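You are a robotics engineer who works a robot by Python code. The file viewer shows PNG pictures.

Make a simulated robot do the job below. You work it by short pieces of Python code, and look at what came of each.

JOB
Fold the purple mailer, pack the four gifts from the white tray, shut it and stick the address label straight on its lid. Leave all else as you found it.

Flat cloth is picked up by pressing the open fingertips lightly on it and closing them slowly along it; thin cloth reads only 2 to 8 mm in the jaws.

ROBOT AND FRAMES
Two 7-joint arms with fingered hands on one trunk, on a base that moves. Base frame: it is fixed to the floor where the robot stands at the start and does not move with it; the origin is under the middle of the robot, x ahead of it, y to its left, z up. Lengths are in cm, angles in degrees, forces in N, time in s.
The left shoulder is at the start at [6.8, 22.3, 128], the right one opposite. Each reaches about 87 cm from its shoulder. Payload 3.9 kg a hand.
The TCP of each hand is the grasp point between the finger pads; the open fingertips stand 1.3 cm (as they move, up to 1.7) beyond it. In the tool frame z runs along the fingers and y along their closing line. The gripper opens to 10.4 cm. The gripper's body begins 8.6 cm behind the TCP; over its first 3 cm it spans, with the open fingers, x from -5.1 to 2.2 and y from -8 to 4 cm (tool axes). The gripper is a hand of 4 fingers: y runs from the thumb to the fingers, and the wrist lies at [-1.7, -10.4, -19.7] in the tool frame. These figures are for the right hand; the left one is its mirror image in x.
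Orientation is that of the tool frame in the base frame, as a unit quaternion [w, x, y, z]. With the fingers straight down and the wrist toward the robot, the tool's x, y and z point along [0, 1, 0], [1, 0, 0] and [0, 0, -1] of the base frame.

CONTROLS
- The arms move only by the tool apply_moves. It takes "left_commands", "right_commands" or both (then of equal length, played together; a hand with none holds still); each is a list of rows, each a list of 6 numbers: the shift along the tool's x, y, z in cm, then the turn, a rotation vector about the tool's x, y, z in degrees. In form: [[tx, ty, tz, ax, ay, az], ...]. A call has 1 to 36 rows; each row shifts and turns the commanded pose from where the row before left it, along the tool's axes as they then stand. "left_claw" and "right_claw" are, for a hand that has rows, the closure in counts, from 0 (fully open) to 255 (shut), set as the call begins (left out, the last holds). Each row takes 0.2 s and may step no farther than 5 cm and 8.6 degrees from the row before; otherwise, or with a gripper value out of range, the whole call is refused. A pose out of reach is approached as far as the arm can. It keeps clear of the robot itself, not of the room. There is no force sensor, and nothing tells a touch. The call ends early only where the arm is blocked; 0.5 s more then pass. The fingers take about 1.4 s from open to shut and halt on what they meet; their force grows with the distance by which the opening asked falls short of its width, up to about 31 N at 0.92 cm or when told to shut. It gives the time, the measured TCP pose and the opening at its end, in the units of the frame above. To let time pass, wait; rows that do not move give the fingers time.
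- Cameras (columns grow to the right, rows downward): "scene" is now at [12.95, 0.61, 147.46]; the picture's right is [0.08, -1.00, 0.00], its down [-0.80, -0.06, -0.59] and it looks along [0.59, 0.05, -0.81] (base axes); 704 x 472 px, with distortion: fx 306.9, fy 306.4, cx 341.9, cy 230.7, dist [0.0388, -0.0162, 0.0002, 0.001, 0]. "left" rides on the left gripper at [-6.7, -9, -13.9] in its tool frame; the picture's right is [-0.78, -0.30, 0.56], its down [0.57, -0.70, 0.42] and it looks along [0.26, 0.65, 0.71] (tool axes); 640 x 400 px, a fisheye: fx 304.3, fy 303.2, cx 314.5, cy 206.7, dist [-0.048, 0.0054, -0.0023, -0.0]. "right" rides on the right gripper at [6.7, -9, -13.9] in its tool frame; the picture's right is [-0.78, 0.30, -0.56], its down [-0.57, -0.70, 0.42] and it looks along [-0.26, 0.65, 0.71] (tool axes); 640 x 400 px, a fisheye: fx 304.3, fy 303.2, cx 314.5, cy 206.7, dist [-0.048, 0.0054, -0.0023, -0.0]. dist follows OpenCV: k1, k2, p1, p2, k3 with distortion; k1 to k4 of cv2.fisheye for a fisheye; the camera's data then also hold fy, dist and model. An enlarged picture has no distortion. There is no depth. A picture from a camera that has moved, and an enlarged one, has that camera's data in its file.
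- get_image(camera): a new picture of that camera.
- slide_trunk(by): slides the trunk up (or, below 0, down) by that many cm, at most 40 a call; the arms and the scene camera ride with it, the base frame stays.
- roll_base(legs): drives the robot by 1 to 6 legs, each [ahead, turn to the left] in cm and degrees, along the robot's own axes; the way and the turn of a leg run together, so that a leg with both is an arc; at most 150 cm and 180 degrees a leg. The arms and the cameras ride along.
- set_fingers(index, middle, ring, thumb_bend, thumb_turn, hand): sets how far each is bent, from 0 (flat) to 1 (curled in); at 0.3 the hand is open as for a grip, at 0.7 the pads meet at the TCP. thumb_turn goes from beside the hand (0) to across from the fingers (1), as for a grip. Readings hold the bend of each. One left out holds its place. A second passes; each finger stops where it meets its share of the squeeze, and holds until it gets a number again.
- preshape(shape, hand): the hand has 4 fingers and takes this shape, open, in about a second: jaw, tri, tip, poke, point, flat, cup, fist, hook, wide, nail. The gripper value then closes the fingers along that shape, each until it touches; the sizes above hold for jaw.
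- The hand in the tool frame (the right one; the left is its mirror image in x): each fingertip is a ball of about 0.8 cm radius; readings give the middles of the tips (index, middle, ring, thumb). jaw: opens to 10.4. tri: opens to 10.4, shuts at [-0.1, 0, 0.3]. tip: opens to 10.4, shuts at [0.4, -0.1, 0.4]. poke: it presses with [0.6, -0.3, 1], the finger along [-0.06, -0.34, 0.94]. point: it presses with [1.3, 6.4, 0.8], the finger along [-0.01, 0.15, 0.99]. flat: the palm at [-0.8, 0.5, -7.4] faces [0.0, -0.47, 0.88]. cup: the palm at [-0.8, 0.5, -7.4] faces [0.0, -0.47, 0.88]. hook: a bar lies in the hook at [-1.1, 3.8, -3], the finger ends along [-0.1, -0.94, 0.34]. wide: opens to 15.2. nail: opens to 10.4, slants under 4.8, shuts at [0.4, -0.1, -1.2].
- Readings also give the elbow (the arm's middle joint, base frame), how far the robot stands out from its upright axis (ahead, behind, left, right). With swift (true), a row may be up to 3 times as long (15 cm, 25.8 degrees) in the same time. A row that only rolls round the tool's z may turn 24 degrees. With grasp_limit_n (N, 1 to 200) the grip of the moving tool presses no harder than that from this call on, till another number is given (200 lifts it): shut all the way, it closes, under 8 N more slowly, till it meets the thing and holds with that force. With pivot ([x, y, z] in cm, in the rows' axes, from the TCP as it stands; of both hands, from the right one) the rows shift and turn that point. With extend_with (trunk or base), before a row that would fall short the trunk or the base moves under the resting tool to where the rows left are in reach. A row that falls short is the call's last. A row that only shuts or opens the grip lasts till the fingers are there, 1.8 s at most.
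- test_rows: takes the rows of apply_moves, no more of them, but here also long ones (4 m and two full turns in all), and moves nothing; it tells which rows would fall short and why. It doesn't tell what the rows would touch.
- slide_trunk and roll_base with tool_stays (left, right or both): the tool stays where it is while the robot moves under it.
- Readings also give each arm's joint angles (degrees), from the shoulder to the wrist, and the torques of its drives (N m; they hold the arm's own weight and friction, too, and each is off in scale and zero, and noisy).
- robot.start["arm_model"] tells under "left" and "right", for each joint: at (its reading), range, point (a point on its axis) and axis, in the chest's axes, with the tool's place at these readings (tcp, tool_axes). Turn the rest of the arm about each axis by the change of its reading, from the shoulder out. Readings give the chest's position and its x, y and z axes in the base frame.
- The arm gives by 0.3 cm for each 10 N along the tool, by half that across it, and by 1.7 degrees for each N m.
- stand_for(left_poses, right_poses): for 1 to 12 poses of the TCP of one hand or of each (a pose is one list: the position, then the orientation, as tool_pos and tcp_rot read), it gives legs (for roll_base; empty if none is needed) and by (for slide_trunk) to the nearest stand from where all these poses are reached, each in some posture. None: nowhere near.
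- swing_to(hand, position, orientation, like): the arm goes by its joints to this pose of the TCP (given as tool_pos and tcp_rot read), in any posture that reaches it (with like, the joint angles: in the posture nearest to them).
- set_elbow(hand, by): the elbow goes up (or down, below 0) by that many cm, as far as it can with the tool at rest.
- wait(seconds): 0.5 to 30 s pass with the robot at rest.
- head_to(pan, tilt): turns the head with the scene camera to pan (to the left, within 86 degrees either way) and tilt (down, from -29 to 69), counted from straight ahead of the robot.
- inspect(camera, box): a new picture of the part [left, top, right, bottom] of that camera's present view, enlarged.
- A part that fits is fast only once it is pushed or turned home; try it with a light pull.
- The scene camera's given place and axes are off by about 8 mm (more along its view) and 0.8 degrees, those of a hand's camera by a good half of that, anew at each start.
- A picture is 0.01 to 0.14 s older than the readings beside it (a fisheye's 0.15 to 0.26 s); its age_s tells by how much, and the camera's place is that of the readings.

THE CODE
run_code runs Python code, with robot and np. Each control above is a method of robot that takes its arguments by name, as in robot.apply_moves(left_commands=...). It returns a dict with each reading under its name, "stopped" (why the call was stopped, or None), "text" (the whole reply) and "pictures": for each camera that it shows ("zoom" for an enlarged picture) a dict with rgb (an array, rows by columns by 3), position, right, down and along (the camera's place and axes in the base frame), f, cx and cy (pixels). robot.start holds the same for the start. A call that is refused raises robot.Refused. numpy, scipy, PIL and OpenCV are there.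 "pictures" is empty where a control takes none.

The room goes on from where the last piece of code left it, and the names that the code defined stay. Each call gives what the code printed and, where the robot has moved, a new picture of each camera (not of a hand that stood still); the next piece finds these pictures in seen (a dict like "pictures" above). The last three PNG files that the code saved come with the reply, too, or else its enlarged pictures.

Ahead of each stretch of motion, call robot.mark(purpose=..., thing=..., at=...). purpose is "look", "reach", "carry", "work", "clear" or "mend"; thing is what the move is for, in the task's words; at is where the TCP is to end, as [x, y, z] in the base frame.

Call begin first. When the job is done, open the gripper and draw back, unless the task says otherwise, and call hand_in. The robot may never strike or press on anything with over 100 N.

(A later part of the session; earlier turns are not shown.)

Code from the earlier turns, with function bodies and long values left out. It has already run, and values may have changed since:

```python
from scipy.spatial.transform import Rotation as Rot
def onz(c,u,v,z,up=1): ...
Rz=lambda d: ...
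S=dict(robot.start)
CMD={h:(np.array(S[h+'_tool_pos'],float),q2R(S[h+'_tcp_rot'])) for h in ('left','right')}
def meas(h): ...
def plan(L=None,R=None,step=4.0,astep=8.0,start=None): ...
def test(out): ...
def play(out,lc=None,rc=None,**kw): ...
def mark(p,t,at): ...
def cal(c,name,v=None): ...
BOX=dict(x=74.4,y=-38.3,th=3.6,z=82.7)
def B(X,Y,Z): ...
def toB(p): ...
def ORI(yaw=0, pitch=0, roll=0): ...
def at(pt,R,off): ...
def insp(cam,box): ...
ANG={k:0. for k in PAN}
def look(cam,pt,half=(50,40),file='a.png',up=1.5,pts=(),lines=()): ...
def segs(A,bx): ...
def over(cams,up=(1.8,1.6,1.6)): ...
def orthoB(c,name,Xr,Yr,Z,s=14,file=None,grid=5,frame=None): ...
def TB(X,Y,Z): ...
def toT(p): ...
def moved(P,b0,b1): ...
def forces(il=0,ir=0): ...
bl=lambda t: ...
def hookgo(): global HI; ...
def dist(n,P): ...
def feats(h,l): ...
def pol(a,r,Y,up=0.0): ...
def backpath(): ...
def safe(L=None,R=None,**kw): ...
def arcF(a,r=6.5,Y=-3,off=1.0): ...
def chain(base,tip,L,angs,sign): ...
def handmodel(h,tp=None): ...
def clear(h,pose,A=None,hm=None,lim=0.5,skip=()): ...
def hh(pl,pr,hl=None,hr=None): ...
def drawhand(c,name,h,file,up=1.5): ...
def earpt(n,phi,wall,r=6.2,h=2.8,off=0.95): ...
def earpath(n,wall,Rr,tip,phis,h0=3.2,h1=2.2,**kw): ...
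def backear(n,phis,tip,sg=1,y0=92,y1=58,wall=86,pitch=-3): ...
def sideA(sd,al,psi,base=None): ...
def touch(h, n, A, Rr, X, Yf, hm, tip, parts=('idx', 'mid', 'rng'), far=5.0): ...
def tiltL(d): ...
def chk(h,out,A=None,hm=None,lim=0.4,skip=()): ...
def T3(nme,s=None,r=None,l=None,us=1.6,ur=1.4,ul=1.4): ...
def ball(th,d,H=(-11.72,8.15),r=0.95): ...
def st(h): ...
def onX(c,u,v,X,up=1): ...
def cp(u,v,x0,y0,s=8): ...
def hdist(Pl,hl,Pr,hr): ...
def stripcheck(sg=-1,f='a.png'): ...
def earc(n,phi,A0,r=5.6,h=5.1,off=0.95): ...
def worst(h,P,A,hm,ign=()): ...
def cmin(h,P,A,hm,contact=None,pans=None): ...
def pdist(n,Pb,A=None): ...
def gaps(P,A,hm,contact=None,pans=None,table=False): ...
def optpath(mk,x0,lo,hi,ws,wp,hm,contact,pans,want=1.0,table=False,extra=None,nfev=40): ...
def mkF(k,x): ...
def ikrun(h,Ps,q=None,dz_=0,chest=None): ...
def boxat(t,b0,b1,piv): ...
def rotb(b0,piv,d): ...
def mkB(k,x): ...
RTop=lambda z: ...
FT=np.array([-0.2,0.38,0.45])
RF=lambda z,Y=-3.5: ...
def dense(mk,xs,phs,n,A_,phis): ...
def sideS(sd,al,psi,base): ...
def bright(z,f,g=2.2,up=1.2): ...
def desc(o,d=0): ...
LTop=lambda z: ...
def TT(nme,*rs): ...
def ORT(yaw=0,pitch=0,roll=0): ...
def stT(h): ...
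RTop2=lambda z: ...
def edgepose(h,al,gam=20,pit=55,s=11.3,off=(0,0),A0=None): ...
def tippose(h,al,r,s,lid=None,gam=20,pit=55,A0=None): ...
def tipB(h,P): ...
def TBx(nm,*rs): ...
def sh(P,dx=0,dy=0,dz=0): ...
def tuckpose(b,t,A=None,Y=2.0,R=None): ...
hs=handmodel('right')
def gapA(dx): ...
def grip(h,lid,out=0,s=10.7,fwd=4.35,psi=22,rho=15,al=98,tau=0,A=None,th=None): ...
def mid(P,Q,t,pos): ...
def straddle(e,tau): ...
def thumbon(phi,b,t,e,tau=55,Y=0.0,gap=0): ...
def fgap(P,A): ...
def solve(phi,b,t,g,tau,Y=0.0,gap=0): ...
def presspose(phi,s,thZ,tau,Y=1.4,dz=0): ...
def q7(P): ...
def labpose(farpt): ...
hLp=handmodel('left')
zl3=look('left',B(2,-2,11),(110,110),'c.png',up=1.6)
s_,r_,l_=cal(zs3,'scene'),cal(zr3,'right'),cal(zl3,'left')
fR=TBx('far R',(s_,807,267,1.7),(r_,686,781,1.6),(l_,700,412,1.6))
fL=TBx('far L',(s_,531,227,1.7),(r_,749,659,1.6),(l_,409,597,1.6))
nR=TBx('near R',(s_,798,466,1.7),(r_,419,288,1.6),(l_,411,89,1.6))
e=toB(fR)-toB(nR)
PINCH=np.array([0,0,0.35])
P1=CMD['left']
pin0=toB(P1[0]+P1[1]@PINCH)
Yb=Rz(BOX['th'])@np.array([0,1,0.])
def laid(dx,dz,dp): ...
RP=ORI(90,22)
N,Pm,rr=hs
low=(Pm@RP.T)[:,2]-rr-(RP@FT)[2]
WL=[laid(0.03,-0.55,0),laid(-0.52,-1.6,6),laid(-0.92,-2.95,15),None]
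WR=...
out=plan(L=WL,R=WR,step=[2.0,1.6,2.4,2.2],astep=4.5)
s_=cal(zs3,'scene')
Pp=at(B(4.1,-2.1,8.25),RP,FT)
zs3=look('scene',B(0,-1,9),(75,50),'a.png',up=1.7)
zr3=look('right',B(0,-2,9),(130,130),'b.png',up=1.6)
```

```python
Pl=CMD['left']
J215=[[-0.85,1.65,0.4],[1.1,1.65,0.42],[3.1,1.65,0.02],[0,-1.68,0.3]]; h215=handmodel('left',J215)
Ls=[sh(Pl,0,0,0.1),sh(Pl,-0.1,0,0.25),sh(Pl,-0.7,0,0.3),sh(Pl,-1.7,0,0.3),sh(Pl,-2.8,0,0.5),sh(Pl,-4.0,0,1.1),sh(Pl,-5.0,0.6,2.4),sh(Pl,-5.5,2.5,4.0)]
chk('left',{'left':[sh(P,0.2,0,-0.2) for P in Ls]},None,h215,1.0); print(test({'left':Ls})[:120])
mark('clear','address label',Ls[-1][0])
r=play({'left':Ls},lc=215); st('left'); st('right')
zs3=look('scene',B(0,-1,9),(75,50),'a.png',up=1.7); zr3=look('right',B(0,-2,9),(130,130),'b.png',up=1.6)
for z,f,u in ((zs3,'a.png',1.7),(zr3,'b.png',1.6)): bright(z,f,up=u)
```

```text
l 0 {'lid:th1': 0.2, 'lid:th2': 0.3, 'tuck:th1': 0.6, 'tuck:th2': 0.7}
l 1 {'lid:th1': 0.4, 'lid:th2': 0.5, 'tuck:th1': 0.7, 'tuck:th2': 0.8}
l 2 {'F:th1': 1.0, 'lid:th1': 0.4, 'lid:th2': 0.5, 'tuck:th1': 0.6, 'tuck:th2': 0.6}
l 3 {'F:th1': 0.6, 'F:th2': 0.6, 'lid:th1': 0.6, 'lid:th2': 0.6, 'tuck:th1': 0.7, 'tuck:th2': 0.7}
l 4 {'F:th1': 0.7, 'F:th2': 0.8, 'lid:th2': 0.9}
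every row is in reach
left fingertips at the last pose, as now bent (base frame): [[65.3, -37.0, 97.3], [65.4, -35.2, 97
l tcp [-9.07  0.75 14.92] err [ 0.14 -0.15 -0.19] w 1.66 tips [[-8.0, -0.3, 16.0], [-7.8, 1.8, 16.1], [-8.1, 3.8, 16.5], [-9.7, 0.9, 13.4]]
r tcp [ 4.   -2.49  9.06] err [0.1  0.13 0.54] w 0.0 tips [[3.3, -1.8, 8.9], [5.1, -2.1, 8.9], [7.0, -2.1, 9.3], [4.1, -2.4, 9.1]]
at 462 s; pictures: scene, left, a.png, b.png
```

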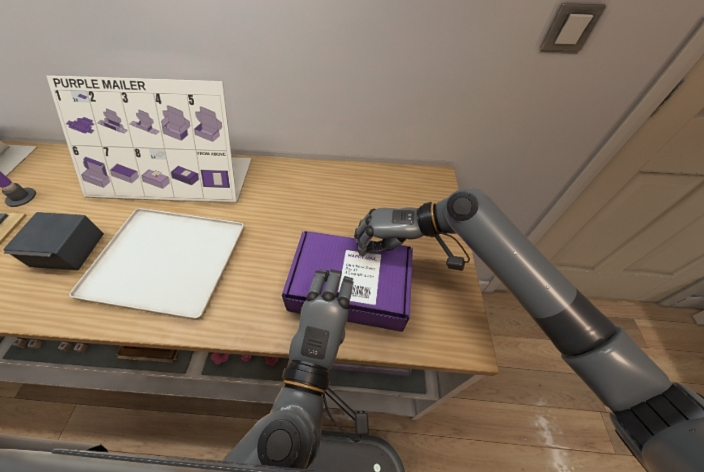

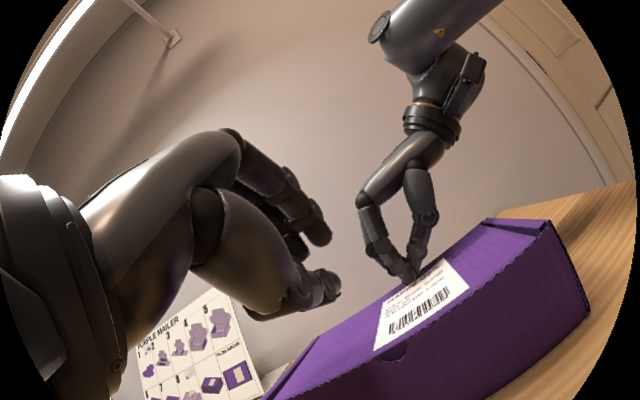

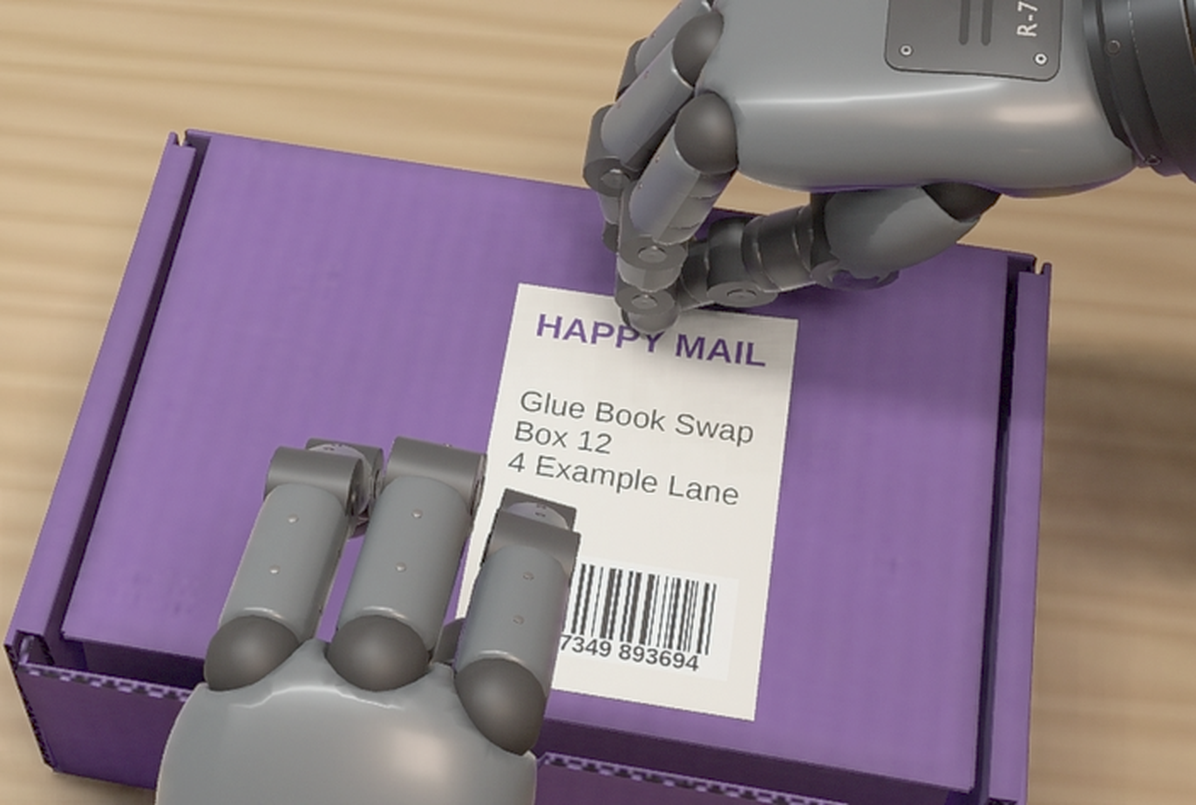

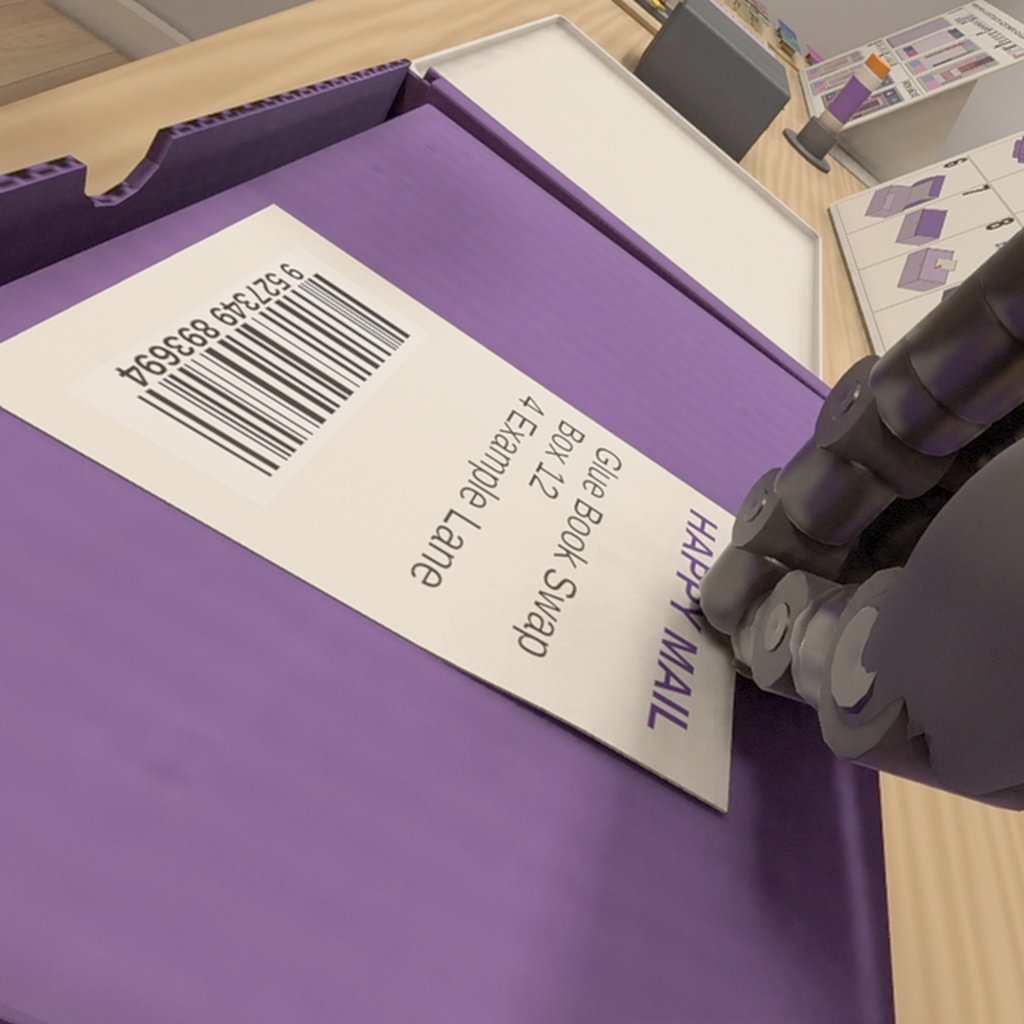

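```python
s_=cal(zs3,'scene'); r_=cal(zr3,'right')
def lidz(X): return 7.6+0.35*(X+7.6)/15.6
def onlid(c,u,v,up,dz=0.0):
    z=7.8
    for _ in range(3): p=toB(onz(c,u,v,82+z+dz,up)); z=lidz(p[0]+0.45)
    return p
pts={'lid RL':(208,135),'lid RR':(1007,253),'lid FL':(62,636),'lid FR':(975,788),'lab fL':(519,283),'lab fR':(798,320),'lab nR':(755,720)}
Pm_={k:onlid(s_,*v,1.7,0.05 if 'lab' in k else 0) for k,v in pts.items()}
for k,v in Pm_.items(): print(k,np.round(v,2))
print('right cam',[np.round(onlid(r_,*u,1.6,0.05),2) for u in ((274,204),(727,812))],np.round(onlid(r_,428,106,1.6),2))
e=Pm_['lab fR']-Pm_['lab nR']; e2=Pm_['lid RR']-Pm_['lid FR']; print(np.degrees(np.arctan2(e[1],e[0])),np.degrees(np.arctan2(e2[1],e2[0])),np.linalg.norm(e))
e=Pm_['lab fL']-Pm_['lab fR']; e2=Pm_['lid RL']-Pm_['lid RR']; print(np.degrees(np.arctan2(-e[0],e[1])),np.degrees(np.arctan2(-e2[0],e2[1])))
z=insp('scene',(140,152,240,200)); 
zl=look('left',B(-1,-2,8),(80,60),'c.png',up=1.5); bright(zl,'c.png',up=1.5)
```

```text
lid RL [ 7.5  11.47  7.95]
lid RR [  7.42 -11.24   7.95]
lid FL [-8.11 11.41  7.6 ]
lid FR [ -8.12 -11.21   7.6 ]
lab fL [4.08 1.9  7.92]
lab fR [ 4.22 -5.75  7.93]
lab nR [-7.34 -5.82  7.67]
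right cam [array([-7.45,  2.1 ,  7.66]), array([ 4.33, -5.36,  7.93])] [-8.   11.49  7.6 ]
0.3836682377056574 -0.08399051129746073 11.569454203946686
1.0725317462601445 -0.1982681170904559
at 462 s; pictures: c.png
```

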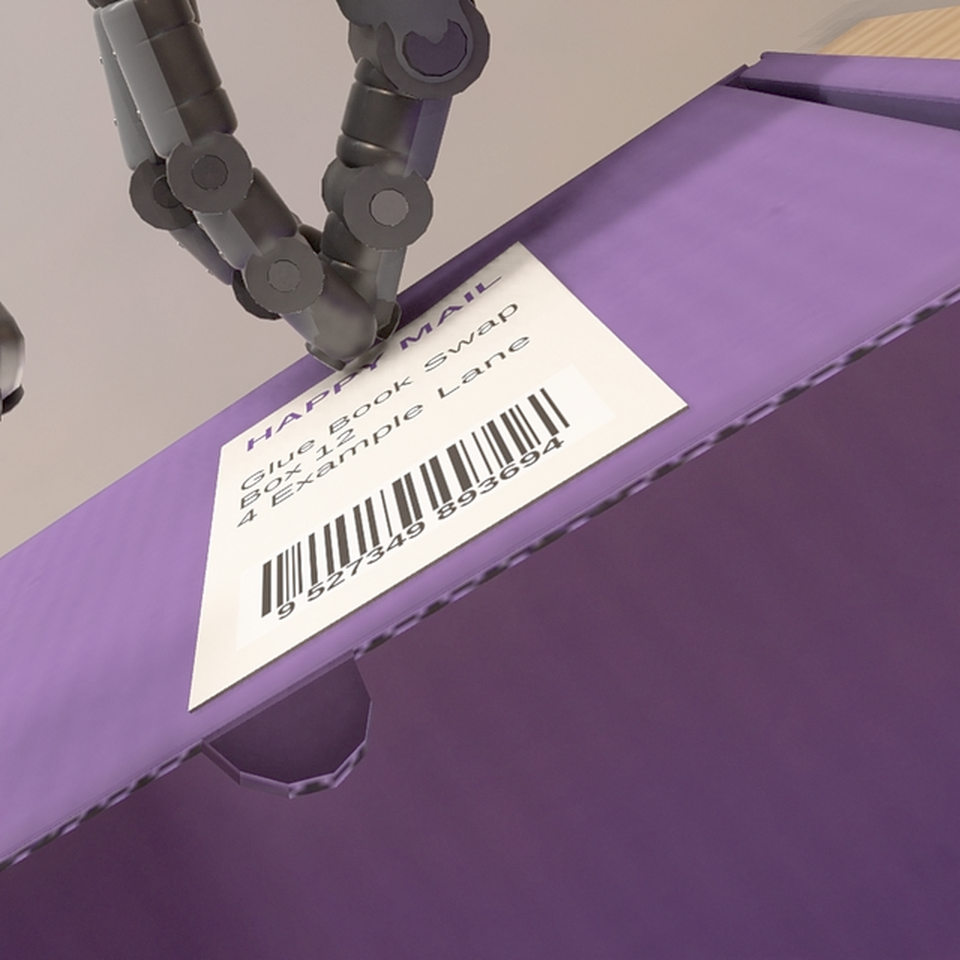

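```python
BOX['x']-=0.5; BOX['y']+=0.12; ANG.update(lid=93.2,B=88)
st('left'); st('right')
tl=[[-t[0],t[1],t[2]] for t in S['right_fingertips']]; hsl=handmodel('left',tl); FTl=FT*np.array([-1,1,1])
for yw,pt in ((-25,20),(-40,20),(-60,22)):
    R_=ORI(yw,pt); N,Pm,rr=hsl; low=(Pm@R_.T)[:,2]-rr-(R_@FTl)[2]
    P=at(B(-1.5,6.3,8.2),R_,FTl); W=[mid(CMD['left'],P,0.6,B(-5,4.5,14)),sh(P,0,0,2.6),P]
    print(yw,pt,{n:round(float(min(l for l,m in zip(low,N) if m==n)),2) for n in ('idx3','mid3','rng3','th2','th1')},test(plan(L=W))[:50].split('\n')[0],ikrun('left',W)[-1],hh(P,sh(CMD['right'],-7.5),hsl,hs))
```

```text
l tcp [-8.56  0.65 14.92] err [ 0.14 -0.15 -0.19] w 1.66 tips [[-7.5, -0.4, 16.0], [-7.3, 1.7, 16.1], [-7.6, 3.7, 16.5], [-9.2, 0.8, 13.4]]
r tcp [ 4.51 -2.59  9.06] err [0.1  0.13 0.54] w 0.0 tips [[3.8, -1.9, 8.9], [5.6, -2.2, 8.9], [7.5, -2.2, 9.3], [4.6, -2.5, 9.1]]
-25 20 {'idx3': -0.78, 'mid3': -0.76, 'rng3': -0.4, 'th2': -0.61, 'th1': 0.37} left hand would fall short: row 5, 6, 7 (row 5: jo ([96, 52, -127, 131, 164, 56, -55], 3.1, 0, 34) (4.1, 'idx1', 'mid1')
-40 20 {'idx3': -0.78, 'mid3': -0.76, 'rng3': -0.4, 'th2': -0.61, 'th1': 0.37} every row is in reach ([96, 58, -129, 130, 155, 39, -55], 0.0, 9, 35) (4.0, 'idx1', 'mid1')
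-60 22 {'idx3': -0.78, 'mid3': -0.77, 'rng3': -0.41, 'th2': -0.62, 'th1': 0.28} every row is in reach ([71, 73, -103, 124, 140, 5, -66], 0.0, 20, 39) (4.2, 'idx1', 'mid1')
at 462 s; pictures: scene
```

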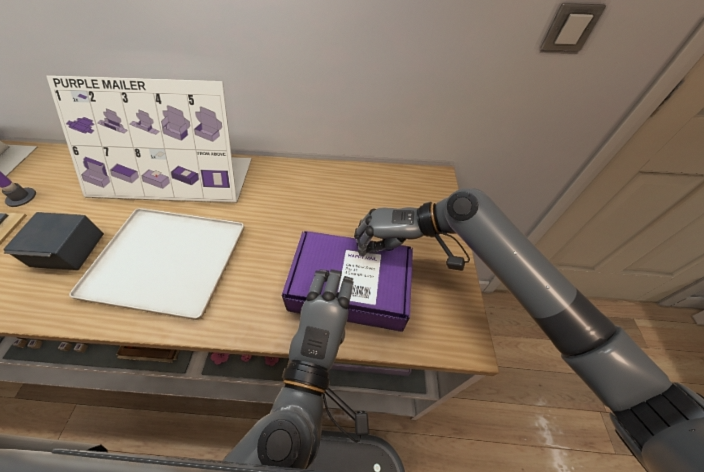

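```python
import inspect as _ins
st('left'); st('right')
print(FT, FTl, BOX)
for c in ['scene','left','right']:
    r=robot.get_image(camera=c)
    from PIL import Image
    Image.fromarray(r['pictures'][c]['rgb']).save(f'/tmp/{c}_now.png')
print(r['text'][:1500])
```

```text
l tcp [-8.56  0.65 14.92] err [ 0.14 -0.15 -0.19] w 1.66 tips [[-7.5, -0.4, 16.0], [-7.3, 1.7, 16.1], [-7.6, 3.7, 16.5], [-9.2, 0.8, 13.4]]
r tcp [ 4.51 -2.59  9.06] err [0.1  0.13 0.54] w 0.0 tips [[3.8, -1.9, 8.9], [5.6, -2.2, 8.9], [7.5, -2.2, 9.3], [4.6, -2.5, 9.1]]
[-0.2   0.38  0.45] [0.2  0.38 0.45] {'x': 73.3, 'y': -37.36, 'th': -2.3, 'z': 82.0}
taken
at 462 s; pictures: scene_now.png, left_now.png, right_now.png
```

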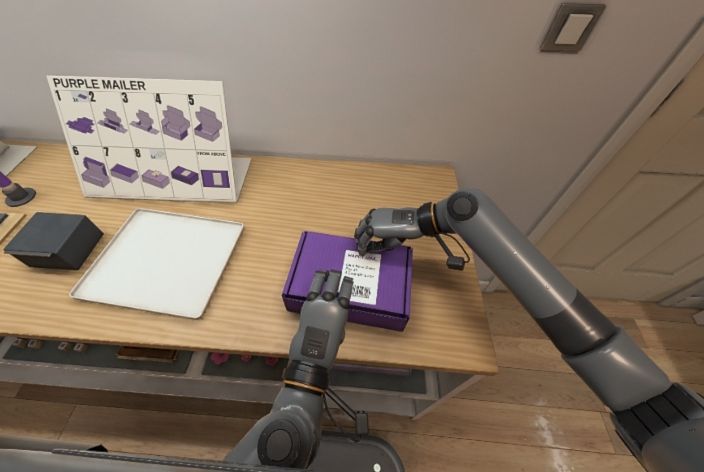

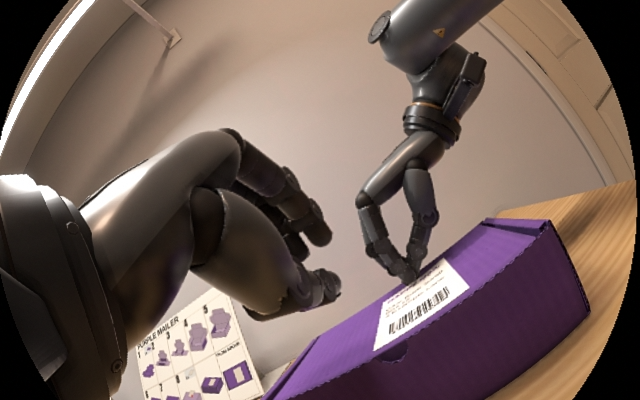

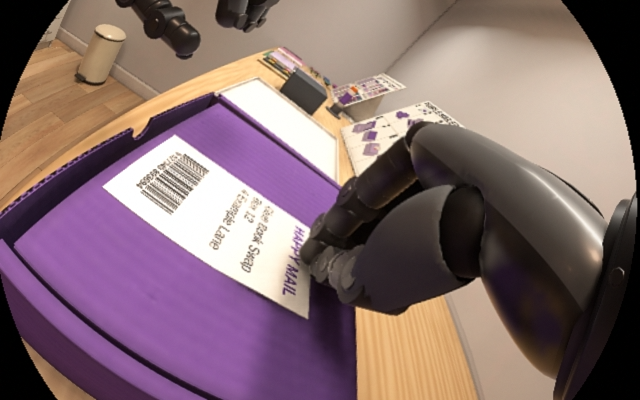

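```python
r=robot.inspect(camera='scene', box=[135,135,245,200])
Image.fromarray(r['pictures']['zoom']['rgb']).save('/tmp/card.png')
r=robot.inspect(camera='scene', box=[275,215,425,335])
Image.fromarray(r['pictures']['zoom']['rgb']).save('/tmp/lab.png')
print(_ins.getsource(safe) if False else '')
print(CMD['left'], CMD['right'])
```

```text
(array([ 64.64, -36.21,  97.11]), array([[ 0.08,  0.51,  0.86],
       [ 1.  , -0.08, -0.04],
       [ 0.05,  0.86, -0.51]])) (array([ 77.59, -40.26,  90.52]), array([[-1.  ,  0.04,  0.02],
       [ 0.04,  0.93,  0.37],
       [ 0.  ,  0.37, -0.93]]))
at 462 s; pictures: card.png, lab.png
```

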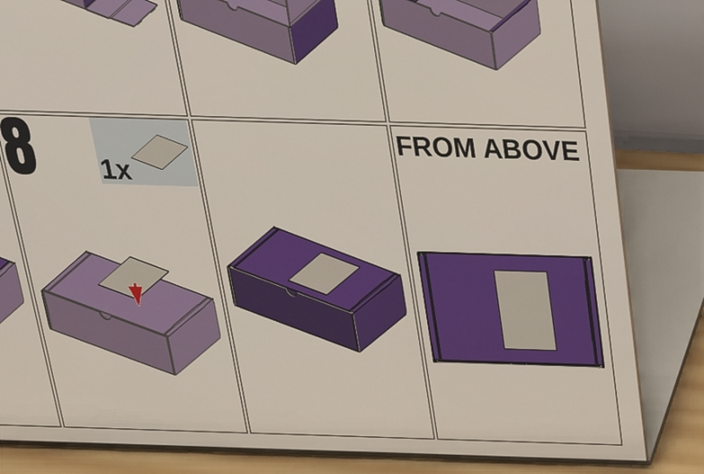

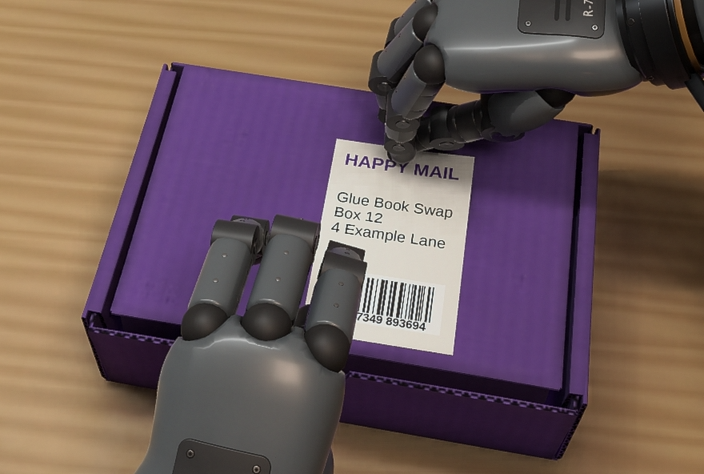

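```python
RH=ORI(-60,22)
PH=at(B(-1.5,6.3,8.9),RH,FTl)
L=[mid(CMD['left'],PH,0.6,B(-5,4.5,14)), sh(PH,0,0,2.0), sh(PH,0,0,0.2)]
out=plan(L=L,step=2.5,astep=7)
print({k:len(v) for k,v in out.items()} if isinstance(out,dict) else len(out))
print(test(out))
print(toB(PH[0]))
```

```text
{'left': 11}
every row is in reach
left fingertips at the last pose, as now bent (base frame): [[71.8, -32.4, 91.4], [73.5, -31.6, 91.4], [75.2, -30.6, 91.8], [71.1, -29.4, 90.3]]
[-1.93  6.65  9.17]
at 462 s; pictures: scene
```

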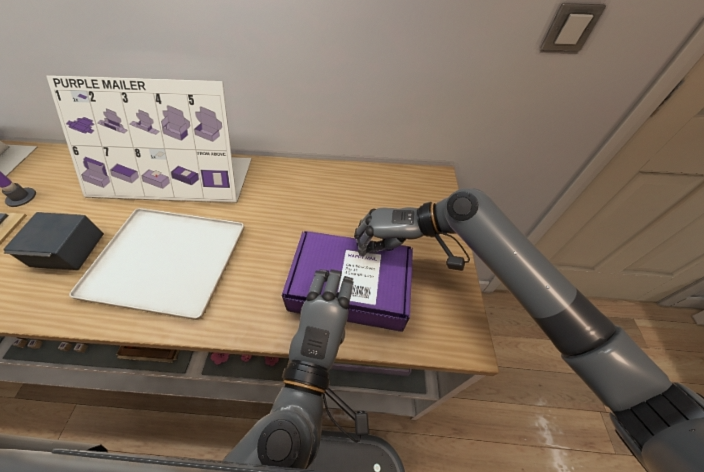

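```python
PH2=sh(PH,0,0,-0.65)
mark('reach','mailer lid (steady the box)',PH2[0])
L=[mid(CMD['left'],PH,0.6,B(-5,4.5,14)), sh(PH,0,0,2.0), sh(PH,0,0,0.3), sh(PH,0,0,-0.2), PH2]
r=safe(L=L,step=2.5,astep=7,lc=255,grasp_limit_n=200)
st('left'); st('right')
```

```text
l tcp [-1.85  6.68  8.92] err [0.08 0.03 0.4 ] w 0.0 tips [[-2.1, 5.8, 8.8], [-0.7, 6.9, 8.8], [1.0, 7.8, 8.9], [-1.8, 6.8, 8.8]]
r tcp [ 4.5  -2.59  9.05] err [0.09 0.13 0.53] w 0.0 tips [[3.8, -1.9, 8.8], [5.6, -2.1, 9.0], [7.5, -2.2, 9.2], [4.6, -2.5, 9.1]]
at 465 s; pictures: scene, left
```

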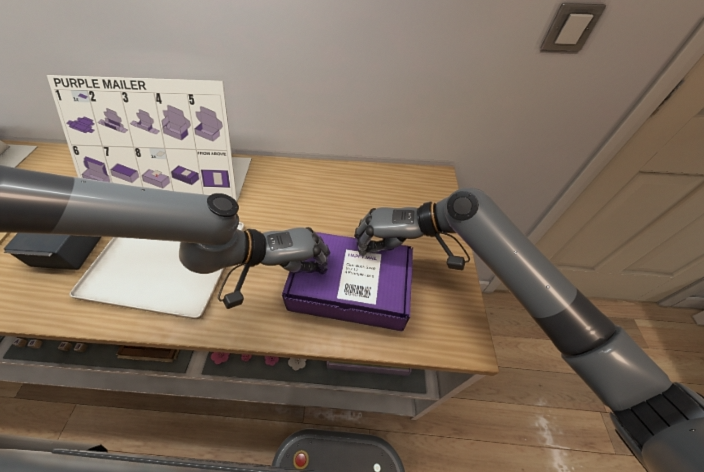

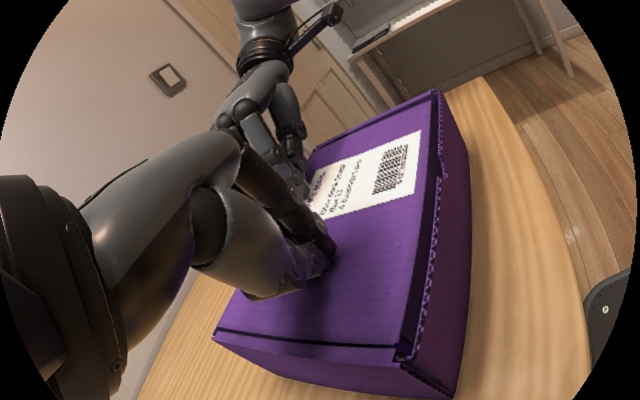

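```python
r=robot.inspect(camera='scene', box=[320,230,410,320]); z0=r['pictures']['zoom']
Image.fromarray(z0['rgb']).save('/tmp/lab0.png')
from scipy.spatial.transform import Rotation as Rot
p,Rm=CMD['right']
print([k for k in S.keys()][:30] if isinstance(S,dict) else S)
# tips in tool frame
import pprint
mp,mR=meas('right')
print(mp)
for k,v in (S.items() if isinstance(S,dict) else []):
    if 'tip' in k: print(k,v)
```

```text
['stopped', 'text', 'clock', 'left_tool_pos', 'left_tcp_rot', 'left_gripper_width', 'left_shape', 'left_bend', 'left_fingertips', 'left_joint angles', 'left_joint torques', 'left_elbow', 'right_tool_pos', 'right_tcp_rot', 'right_gripper_width', 'right_shape', 'right_bend', 'right_fingertips', 'right_joint angles', 'right_joint torques', 'right_elbow', 'trunk travel left (down, up)', 'robot x, y, heading', 'stands out', 'chest position', 'chest axes', 'head pan, tilt', 'pictures', 'arm_model', 'right hand out of reach, approached as far as the arm can']
[ 77.69 -40.13  91.05]
left_fingertips [[-0.7, 0.56, 0.39], [1.05, 0.29, 0.3], [3.02, 0.37, 0.15], [0.04, -0.09, 0.07]]
right_fingertips [[0.72, 0.6, 0.46], [-1.13, 0.44, 0.29], [-3.04, 0.39, -0.02], [-0.12, 0.09, -0.04]]
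at 465 s; pictures: lab0.png
```

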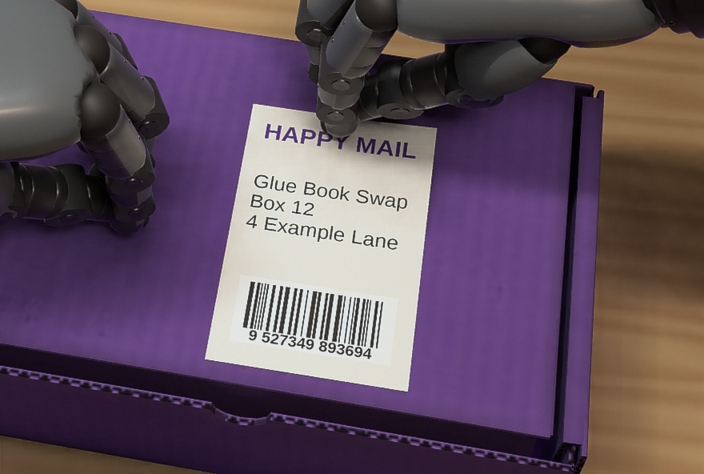

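```python
IDX=np.array([0.72,0.6,0.46])
p,Rm=CMD['right']
tip=p+Rm@IDX
ex=B(1,0,0)-B(0,0,0); ey=B(0,1,0)-B(0,0,0); ez=np.array([0,0,1.])
R2=Rot.from_rotvec(np.radians(-8)*ey).as_matrix()@Rm
def PI(t,R=R2): return (t-R@IDX,R)
t1=tip+0.15*ez
Rr=[PI(t1), PI(t1+0.6*ex+0.02*ez), PI(t1+1.25*ex+0.04*ez)]
mark('mend','address label (slide to centre)',Rr[-1][0])
r=safe(R=Rr,step=0.35,astep=4)
st('right'); st('left')
r=robot.inspect(camera='scene', box=[320,230,410,320]); z1=r['pictures']['zoom']
Image.fromarray(z1['rgb']).save('/tmp/lab1.png')
```

```text
r tcp [ 5.49 -2.64  9.07] err [-0.13  0.08  0.26] w 0.0 tips [[4.8, -1.9, 8.8], [6.6, -2.1, 9.1], [8.5, -2.3, 9.6], [5.6, -2.6, 9.2]]
l tcp [-1.85  6.69  8.92] err [0.08 0.04 0.4 ] w 0.0 tips [[-2.1, 5.8, 8.8], [-0.7, 6.9, 8.8], [1.0, 7.8, 8.9], [-1.8, 6.8, 8.8]]
at 466 s; pictures: scene, right, lab1.png
```

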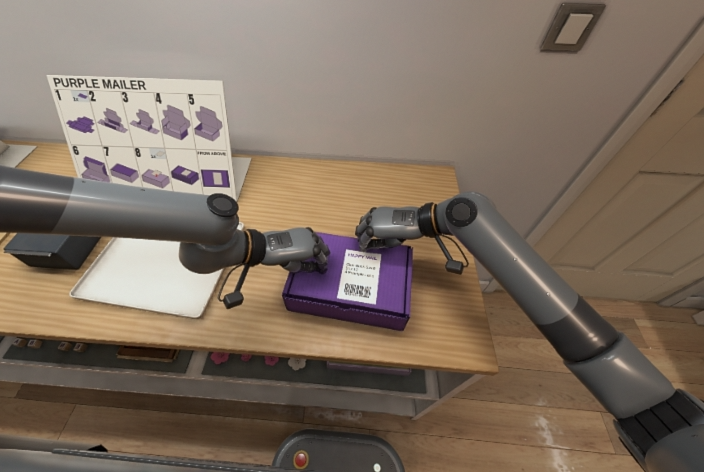

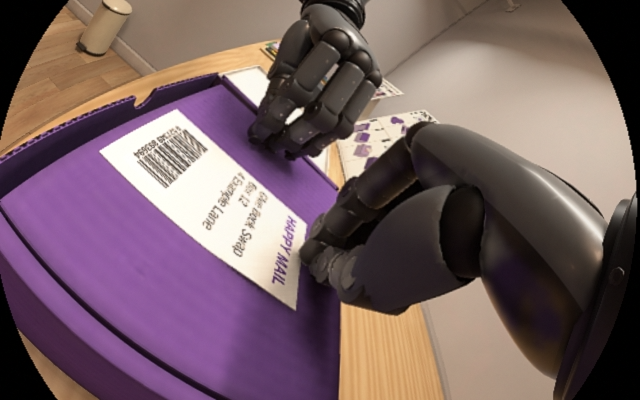

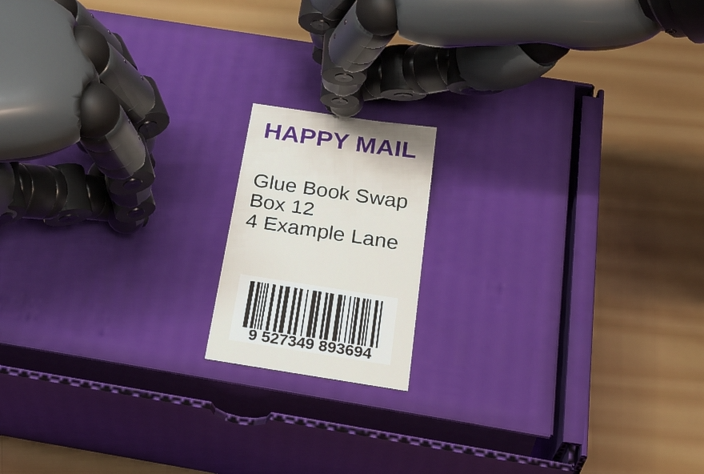

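```python
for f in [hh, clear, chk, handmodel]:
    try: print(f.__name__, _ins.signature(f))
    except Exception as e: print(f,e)
print(type(hs), type(hsl))
try:
    print(np.array(hs).shape, np.array(hsl).shape)
    print(np.round(np.array(hs)[:60],1))
except Exception as e: print(e)
import dis
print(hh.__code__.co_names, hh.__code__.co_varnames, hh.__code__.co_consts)
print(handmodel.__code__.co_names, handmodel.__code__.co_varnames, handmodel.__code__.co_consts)
```

```text
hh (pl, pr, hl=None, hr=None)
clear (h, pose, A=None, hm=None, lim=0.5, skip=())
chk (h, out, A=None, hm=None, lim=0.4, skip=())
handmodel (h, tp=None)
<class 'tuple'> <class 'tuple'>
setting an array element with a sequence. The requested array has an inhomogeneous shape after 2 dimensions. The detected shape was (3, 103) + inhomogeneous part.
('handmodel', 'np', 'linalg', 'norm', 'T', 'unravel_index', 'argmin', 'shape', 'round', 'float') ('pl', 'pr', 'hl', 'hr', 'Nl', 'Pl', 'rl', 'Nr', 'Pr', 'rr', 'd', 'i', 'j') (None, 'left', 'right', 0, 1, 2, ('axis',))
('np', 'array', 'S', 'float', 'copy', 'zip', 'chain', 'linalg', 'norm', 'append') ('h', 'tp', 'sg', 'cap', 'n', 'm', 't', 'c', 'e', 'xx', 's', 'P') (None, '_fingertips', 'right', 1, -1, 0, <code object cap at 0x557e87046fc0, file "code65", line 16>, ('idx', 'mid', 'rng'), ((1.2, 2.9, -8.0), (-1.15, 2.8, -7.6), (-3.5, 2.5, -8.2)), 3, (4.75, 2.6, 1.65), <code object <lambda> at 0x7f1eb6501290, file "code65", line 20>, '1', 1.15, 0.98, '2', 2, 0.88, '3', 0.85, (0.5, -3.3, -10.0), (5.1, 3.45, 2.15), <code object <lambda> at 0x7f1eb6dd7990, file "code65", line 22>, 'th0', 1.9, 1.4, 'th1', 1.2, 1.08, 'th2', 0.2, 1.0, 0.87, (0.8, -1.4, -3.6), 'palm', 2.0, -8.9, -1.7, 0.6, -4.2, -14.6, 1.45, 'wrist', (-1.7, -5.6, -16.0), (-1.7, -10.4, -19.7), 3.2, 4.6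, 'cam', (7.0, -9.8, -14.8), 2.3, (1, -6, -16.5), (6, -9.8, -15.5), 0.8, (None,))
at 466 s; pictures: none, as the robot has not moved
```

```python
RP=ORI(90,22)
# roll so that index, middle and ring lie about level on the lid
R3=Rot.from_rotvec(np.radians(4)*ey).as_matrix()@RP
def lid_top(X): return 7.6+0.35*(X+7.6)/15.55
def PW(X,Y,dz,R=R3):
    # index-tip centre; contact at about 8.8 for X=3.8
    return (B(X,Y,8.8+(lid_top(X)-lid_top(3.8))+dz)-R@IDX,R)
for Y in (-2.0,-2.6,-3.4):
    print(Y,[ (X,hh(CMD['left'],PW(X,Y,0))) for X in (4,1,-2,-4,-6.3)])
T=np.array(S['right_fingertips'])
P=PW(0,-2,0); print([toB(P[0]+P[1]@t) for t in T])
out=plan(R=[PW(3.8,-2,-0.4),PW(-6.2,-2,-0.4)],step=1.0,astep=6); print(test(out))
```

```text
-2.0 [(4, (6.5, 'mid1', 'idx2')), (1, (5.4, 'idx1', 'idx1')), (-2, (4.4, 'idx1', 'mid1')), (-4, (4.0, 'idx1', 'mid1')), (-6.3, (4.4, 'idx1', 'mid1'))]
-2.6 [(4, (7.0, 'mid1', 'idx2')), (1, (6.0, 'idx1', 'idx1')), (-2, (5.0, 'idx1', 'mid1')), (-4, (4.6, 'idx1', 'mid1')), (-6.3, (4.9, 'idx1', 'mid1'))]
-3.4 [(4, (7.7, 'mid1', 'idx1')), (1, (6.7, 'idx1', 'idx1')), (-2, (5.8, 'idx1', 'mid1')), (-4, (5.4, 'idx1', 'mid1')), (-6.3, (5.7, 'idx1', 'mid1'))]
[array([-0.  , -2.  ,  8.71]), array([ 1.85, -2.21,  8.68]), array([ 3.78, -2.37,  8.82]), array([ 0.86, -2.66,  8.93])]
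every row is in reach
right fingertips at the last pose, as now bent (base frame): [[67.1, -39.0, 90.2], [68.9, -39.3, 90.1], [70.8, -39.5, 90.2], [67.9, -39.6, 90.3]]
at 466 s; pictures: scene
```

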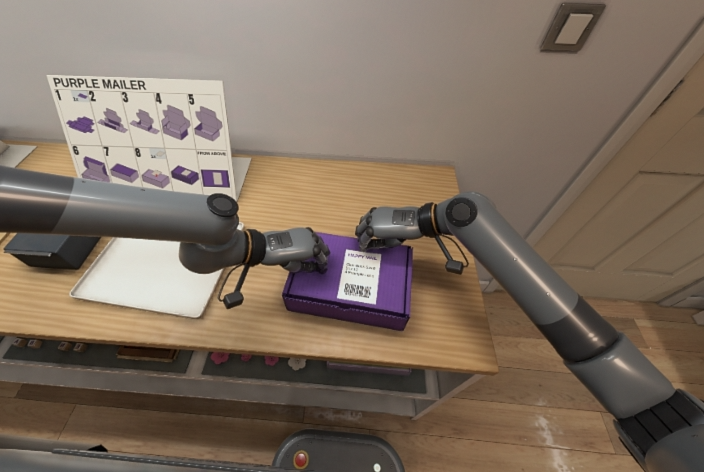

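```python
Rr=[PW(3.9,-2.0,-0.35,Rot.from_rotvec(np.radians(-2)*ey).as_matrix()@RP), PW(2.8,-2.0,-0.5), PW(1.6,-2.0,-0.5)]
mark('work','address label (smooth down)',PW(-6.2,-2,-0.5)[0])
r=safe(L=[sh(CMD['left'],0,0,-0.15)]*3,R=Rr,step=0.8,astep=6)
st('right'); st('left')
r=robot.inspect(camera='scene', box=[320,230,410,320]); z2=r['pictures']['zoom']
Image.fromarray(z2['rgb']).save('/tmp/lab2.png')
```

```text
r tcp [ 2.46 -2.65  9.11] err [0.13 0.08 0.71] w 0.0 tips [[1.7, -1.9, 9.0], [3.6, -2.1, 9.0], [5.5, -2.3, 9.1], [2.5, -2.5, 9.3]]
l tcp [-1.84  6.68  8.9 ] err [0.09 0.03 0.53] w 0.0 tips [[-2.1, 5.8, 8.8], [-0.7, 6.9, 8.7], [1.0, 7.8, 8.9], [-1.7, 6.7, 9.0]]
at 468 s; pictures: scene, right, lab2.png
```

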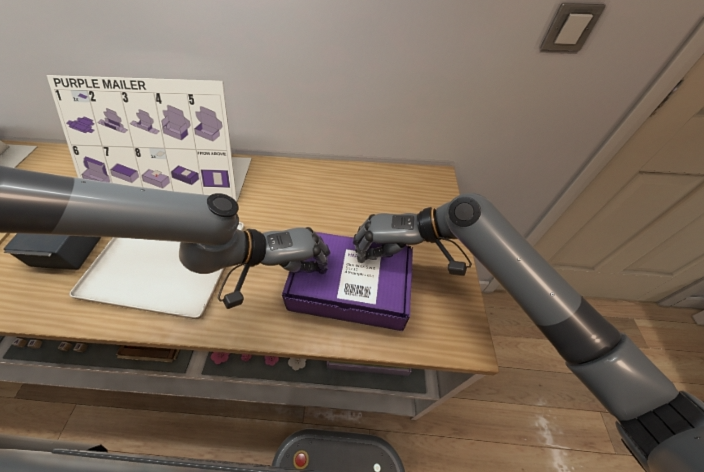

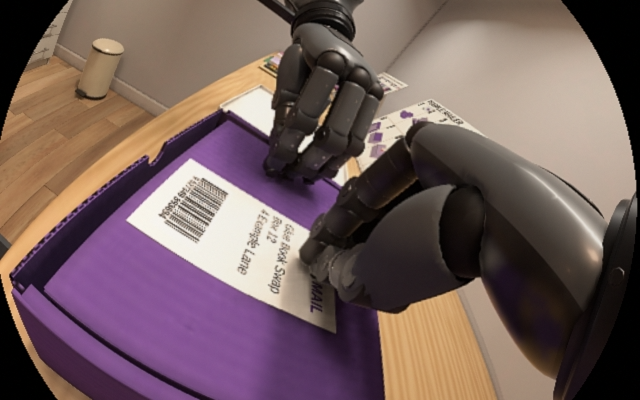

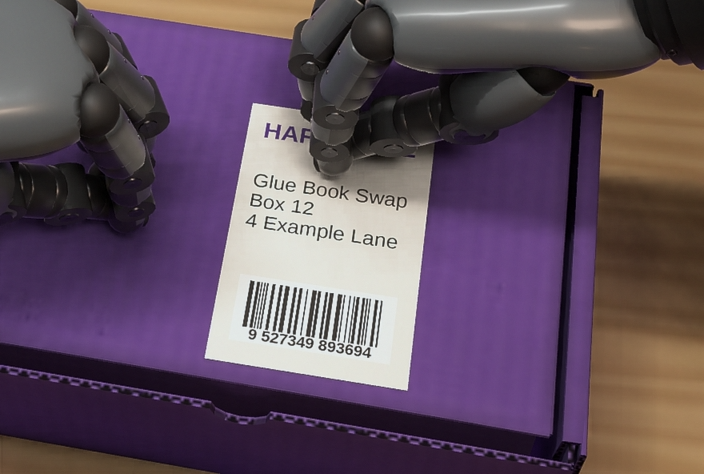

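```python
Rr=[PW(-1.0,-2.0,-0.45), PW(-3.6,-2.0,-0.45), PW(-6.1,-2.0,-0.45)]
r=safe(R=Rr,step=0.9,astep=6)
st('right'); st('left')
r=robot.inspect(camera='scene', box=[320,230,410,320]); z2=r['pictures']['zoom']
Image.fromarray(z2['rgb']).save('/tmp/lab2.png')
```

```text
r tcp [-5.2  -2.6   8.99] err [0.17 0.13 0.71] w 0.0 tips [[-5.9, -1.9, 8.8], [-4.1, -2.1, 8.8], [-2.2, -2.2, 9.0], [-5.2, -2.4, 9.1]]
l tcp [-1.84  6.67  8.89] err [0.09 0.02 0.52] w 0.0 tips [[-2.1, 5.7, 8.7], [-0.7, 6.9, 8.7], [1.0, 7.8, 8.9], [-1.7, 6.7, 9.0]]
at 470 s; pictures: scene, right, lab2.png
```

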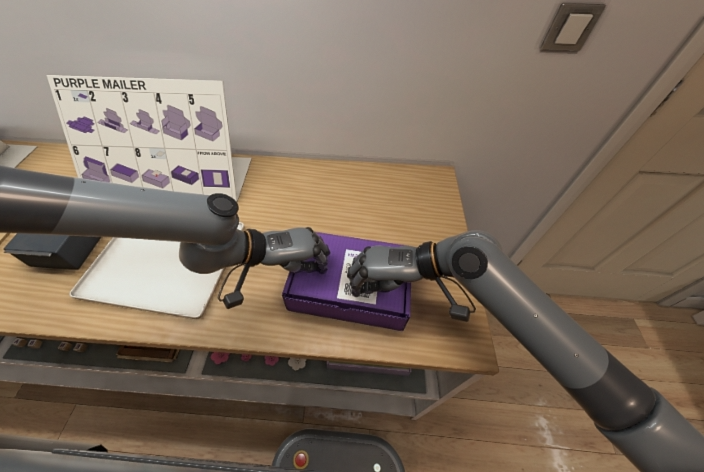

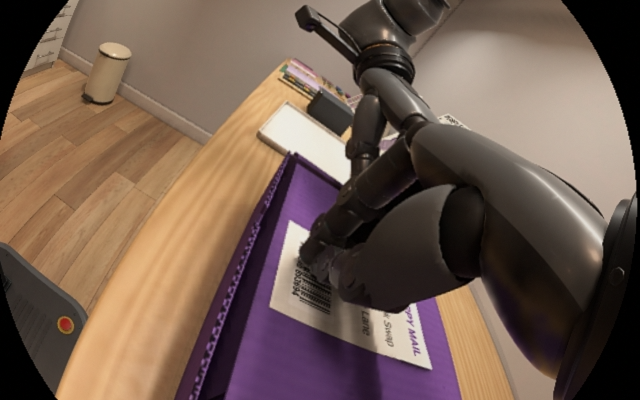

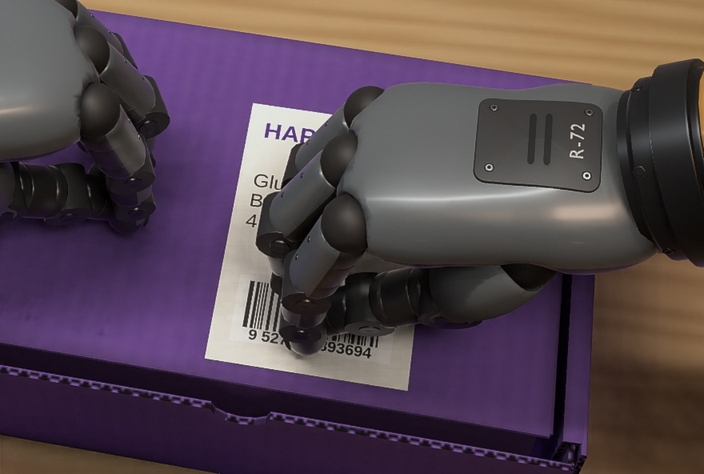

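```python
PL1=sh(CMD['left'],0,0,3.5); PR1=sh(CMD['right'],0,0,3.5)
PL2=(B(-9,21,25),ORI(-50,32)); PR2=(B(-11,-20,25),ORI(70,32))
o=plan(L=[PL1,PL2],R=[PR1,PR2],step=3,astep=6)
t=test(o); print(t)
```

```text
every row is in reach
left fingertips at the last pose, as now bent (base frame): [[65.1, -16.9, 106.7], [66.4, -15.7, 106.7], [67.9, -14.5, 106.9], [65.4, -16.0, 106.8]]
right fingertips at the last pose, as now bent (base frame): [[61.3, -55.9, 107.0], [62.9, -56.8, 106.9], [64.6, -57.7, 107.2], [61.8, -56.7, 107.1]]
at 470 s; pictures: scene
```

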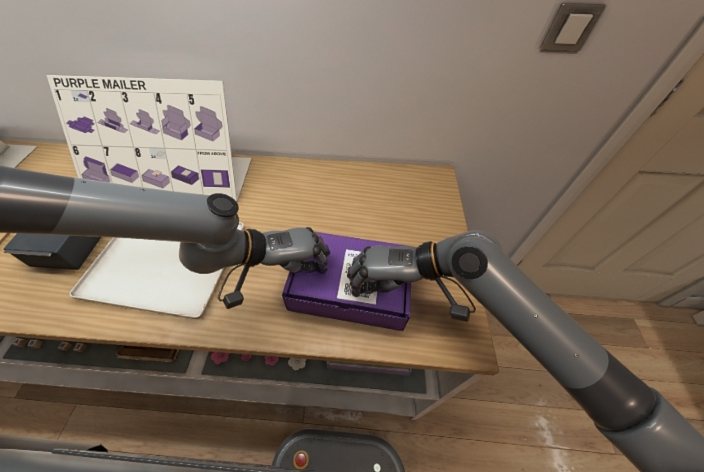

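```python
mark('clear','mailer',PR2[0])
r=safe(L=[PL1],R=[PR1],step=1.8,astep=6)
st('left'); st('right')
r=robot.inspect(camera='scene', box=[275,215,425,335]); Image.fromarray(r['pictures']['zoom']['rgb']).save('/tmp/lab.png')
```

```text
l tcp [-1.85  6.58 11.58] err [ 0.09 -0.07 -0.29] w 0.0 tips [[-2.1, 5.7, 11.4], [-0.6, 6.7, 11.3], [1.0, 7.7, 11.6], [-1.7, 6.6, 11.6]]
r tcp [-5.31 -2.63 11.79] err [0.06 0.1  0.01] w 0.0 tips [[-6.0, -1.9, 11.6], [-4.2, -2.2, 11.5], [-2.3, -2.3, 11.7], [-5.3, -2.4, 11.9]]
at 472 s; pictures: scene, right, left, lab.png
```

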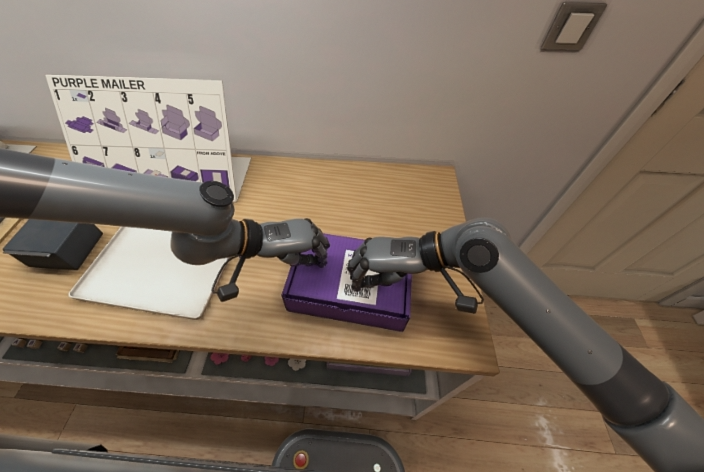

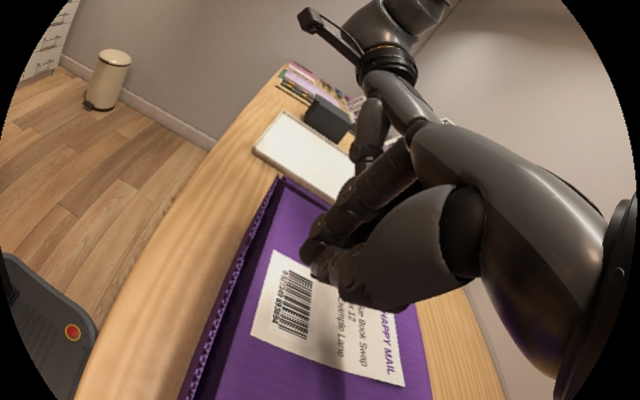

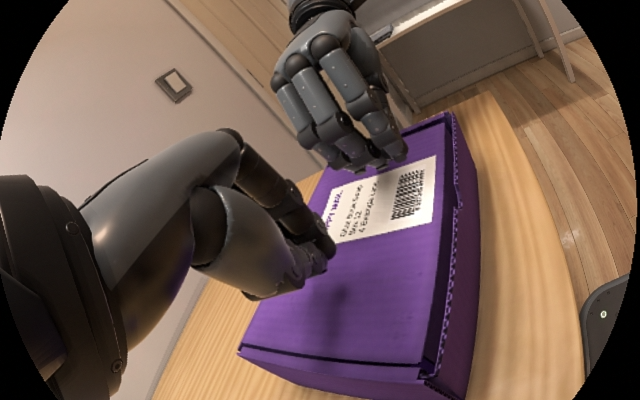

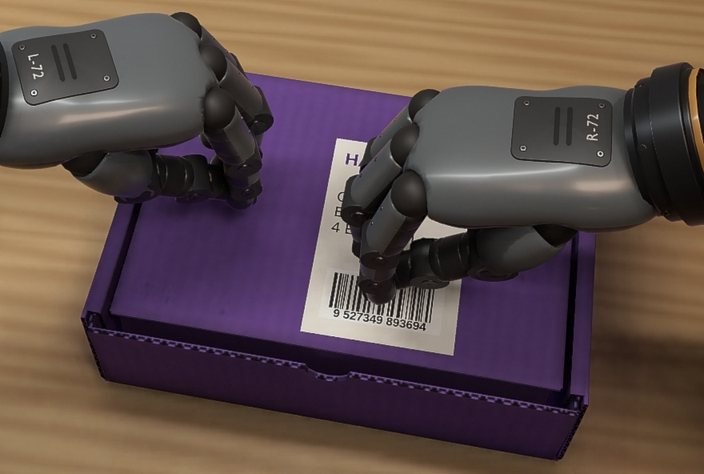

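```python
def zz(cam,box,f,g=0.6):
    r=robot.inspect(camera=cam, box=box); a=r['pictures']['zoom']['rgb'].astype(float)/255
    Image.fromarray((255*a**g).astype(np.uint8)).save(f); return r['pictures']['zoom']
zz('left',[360,280,520,400],'/tmp/a.png')
zz('left',[340,90,500,250],'/tmp/b.png')
zz('right',[170,160,350,400],'/tmp/c.png')
```

```text
at 472 s; pictures: a.png, b.png, c.png
```

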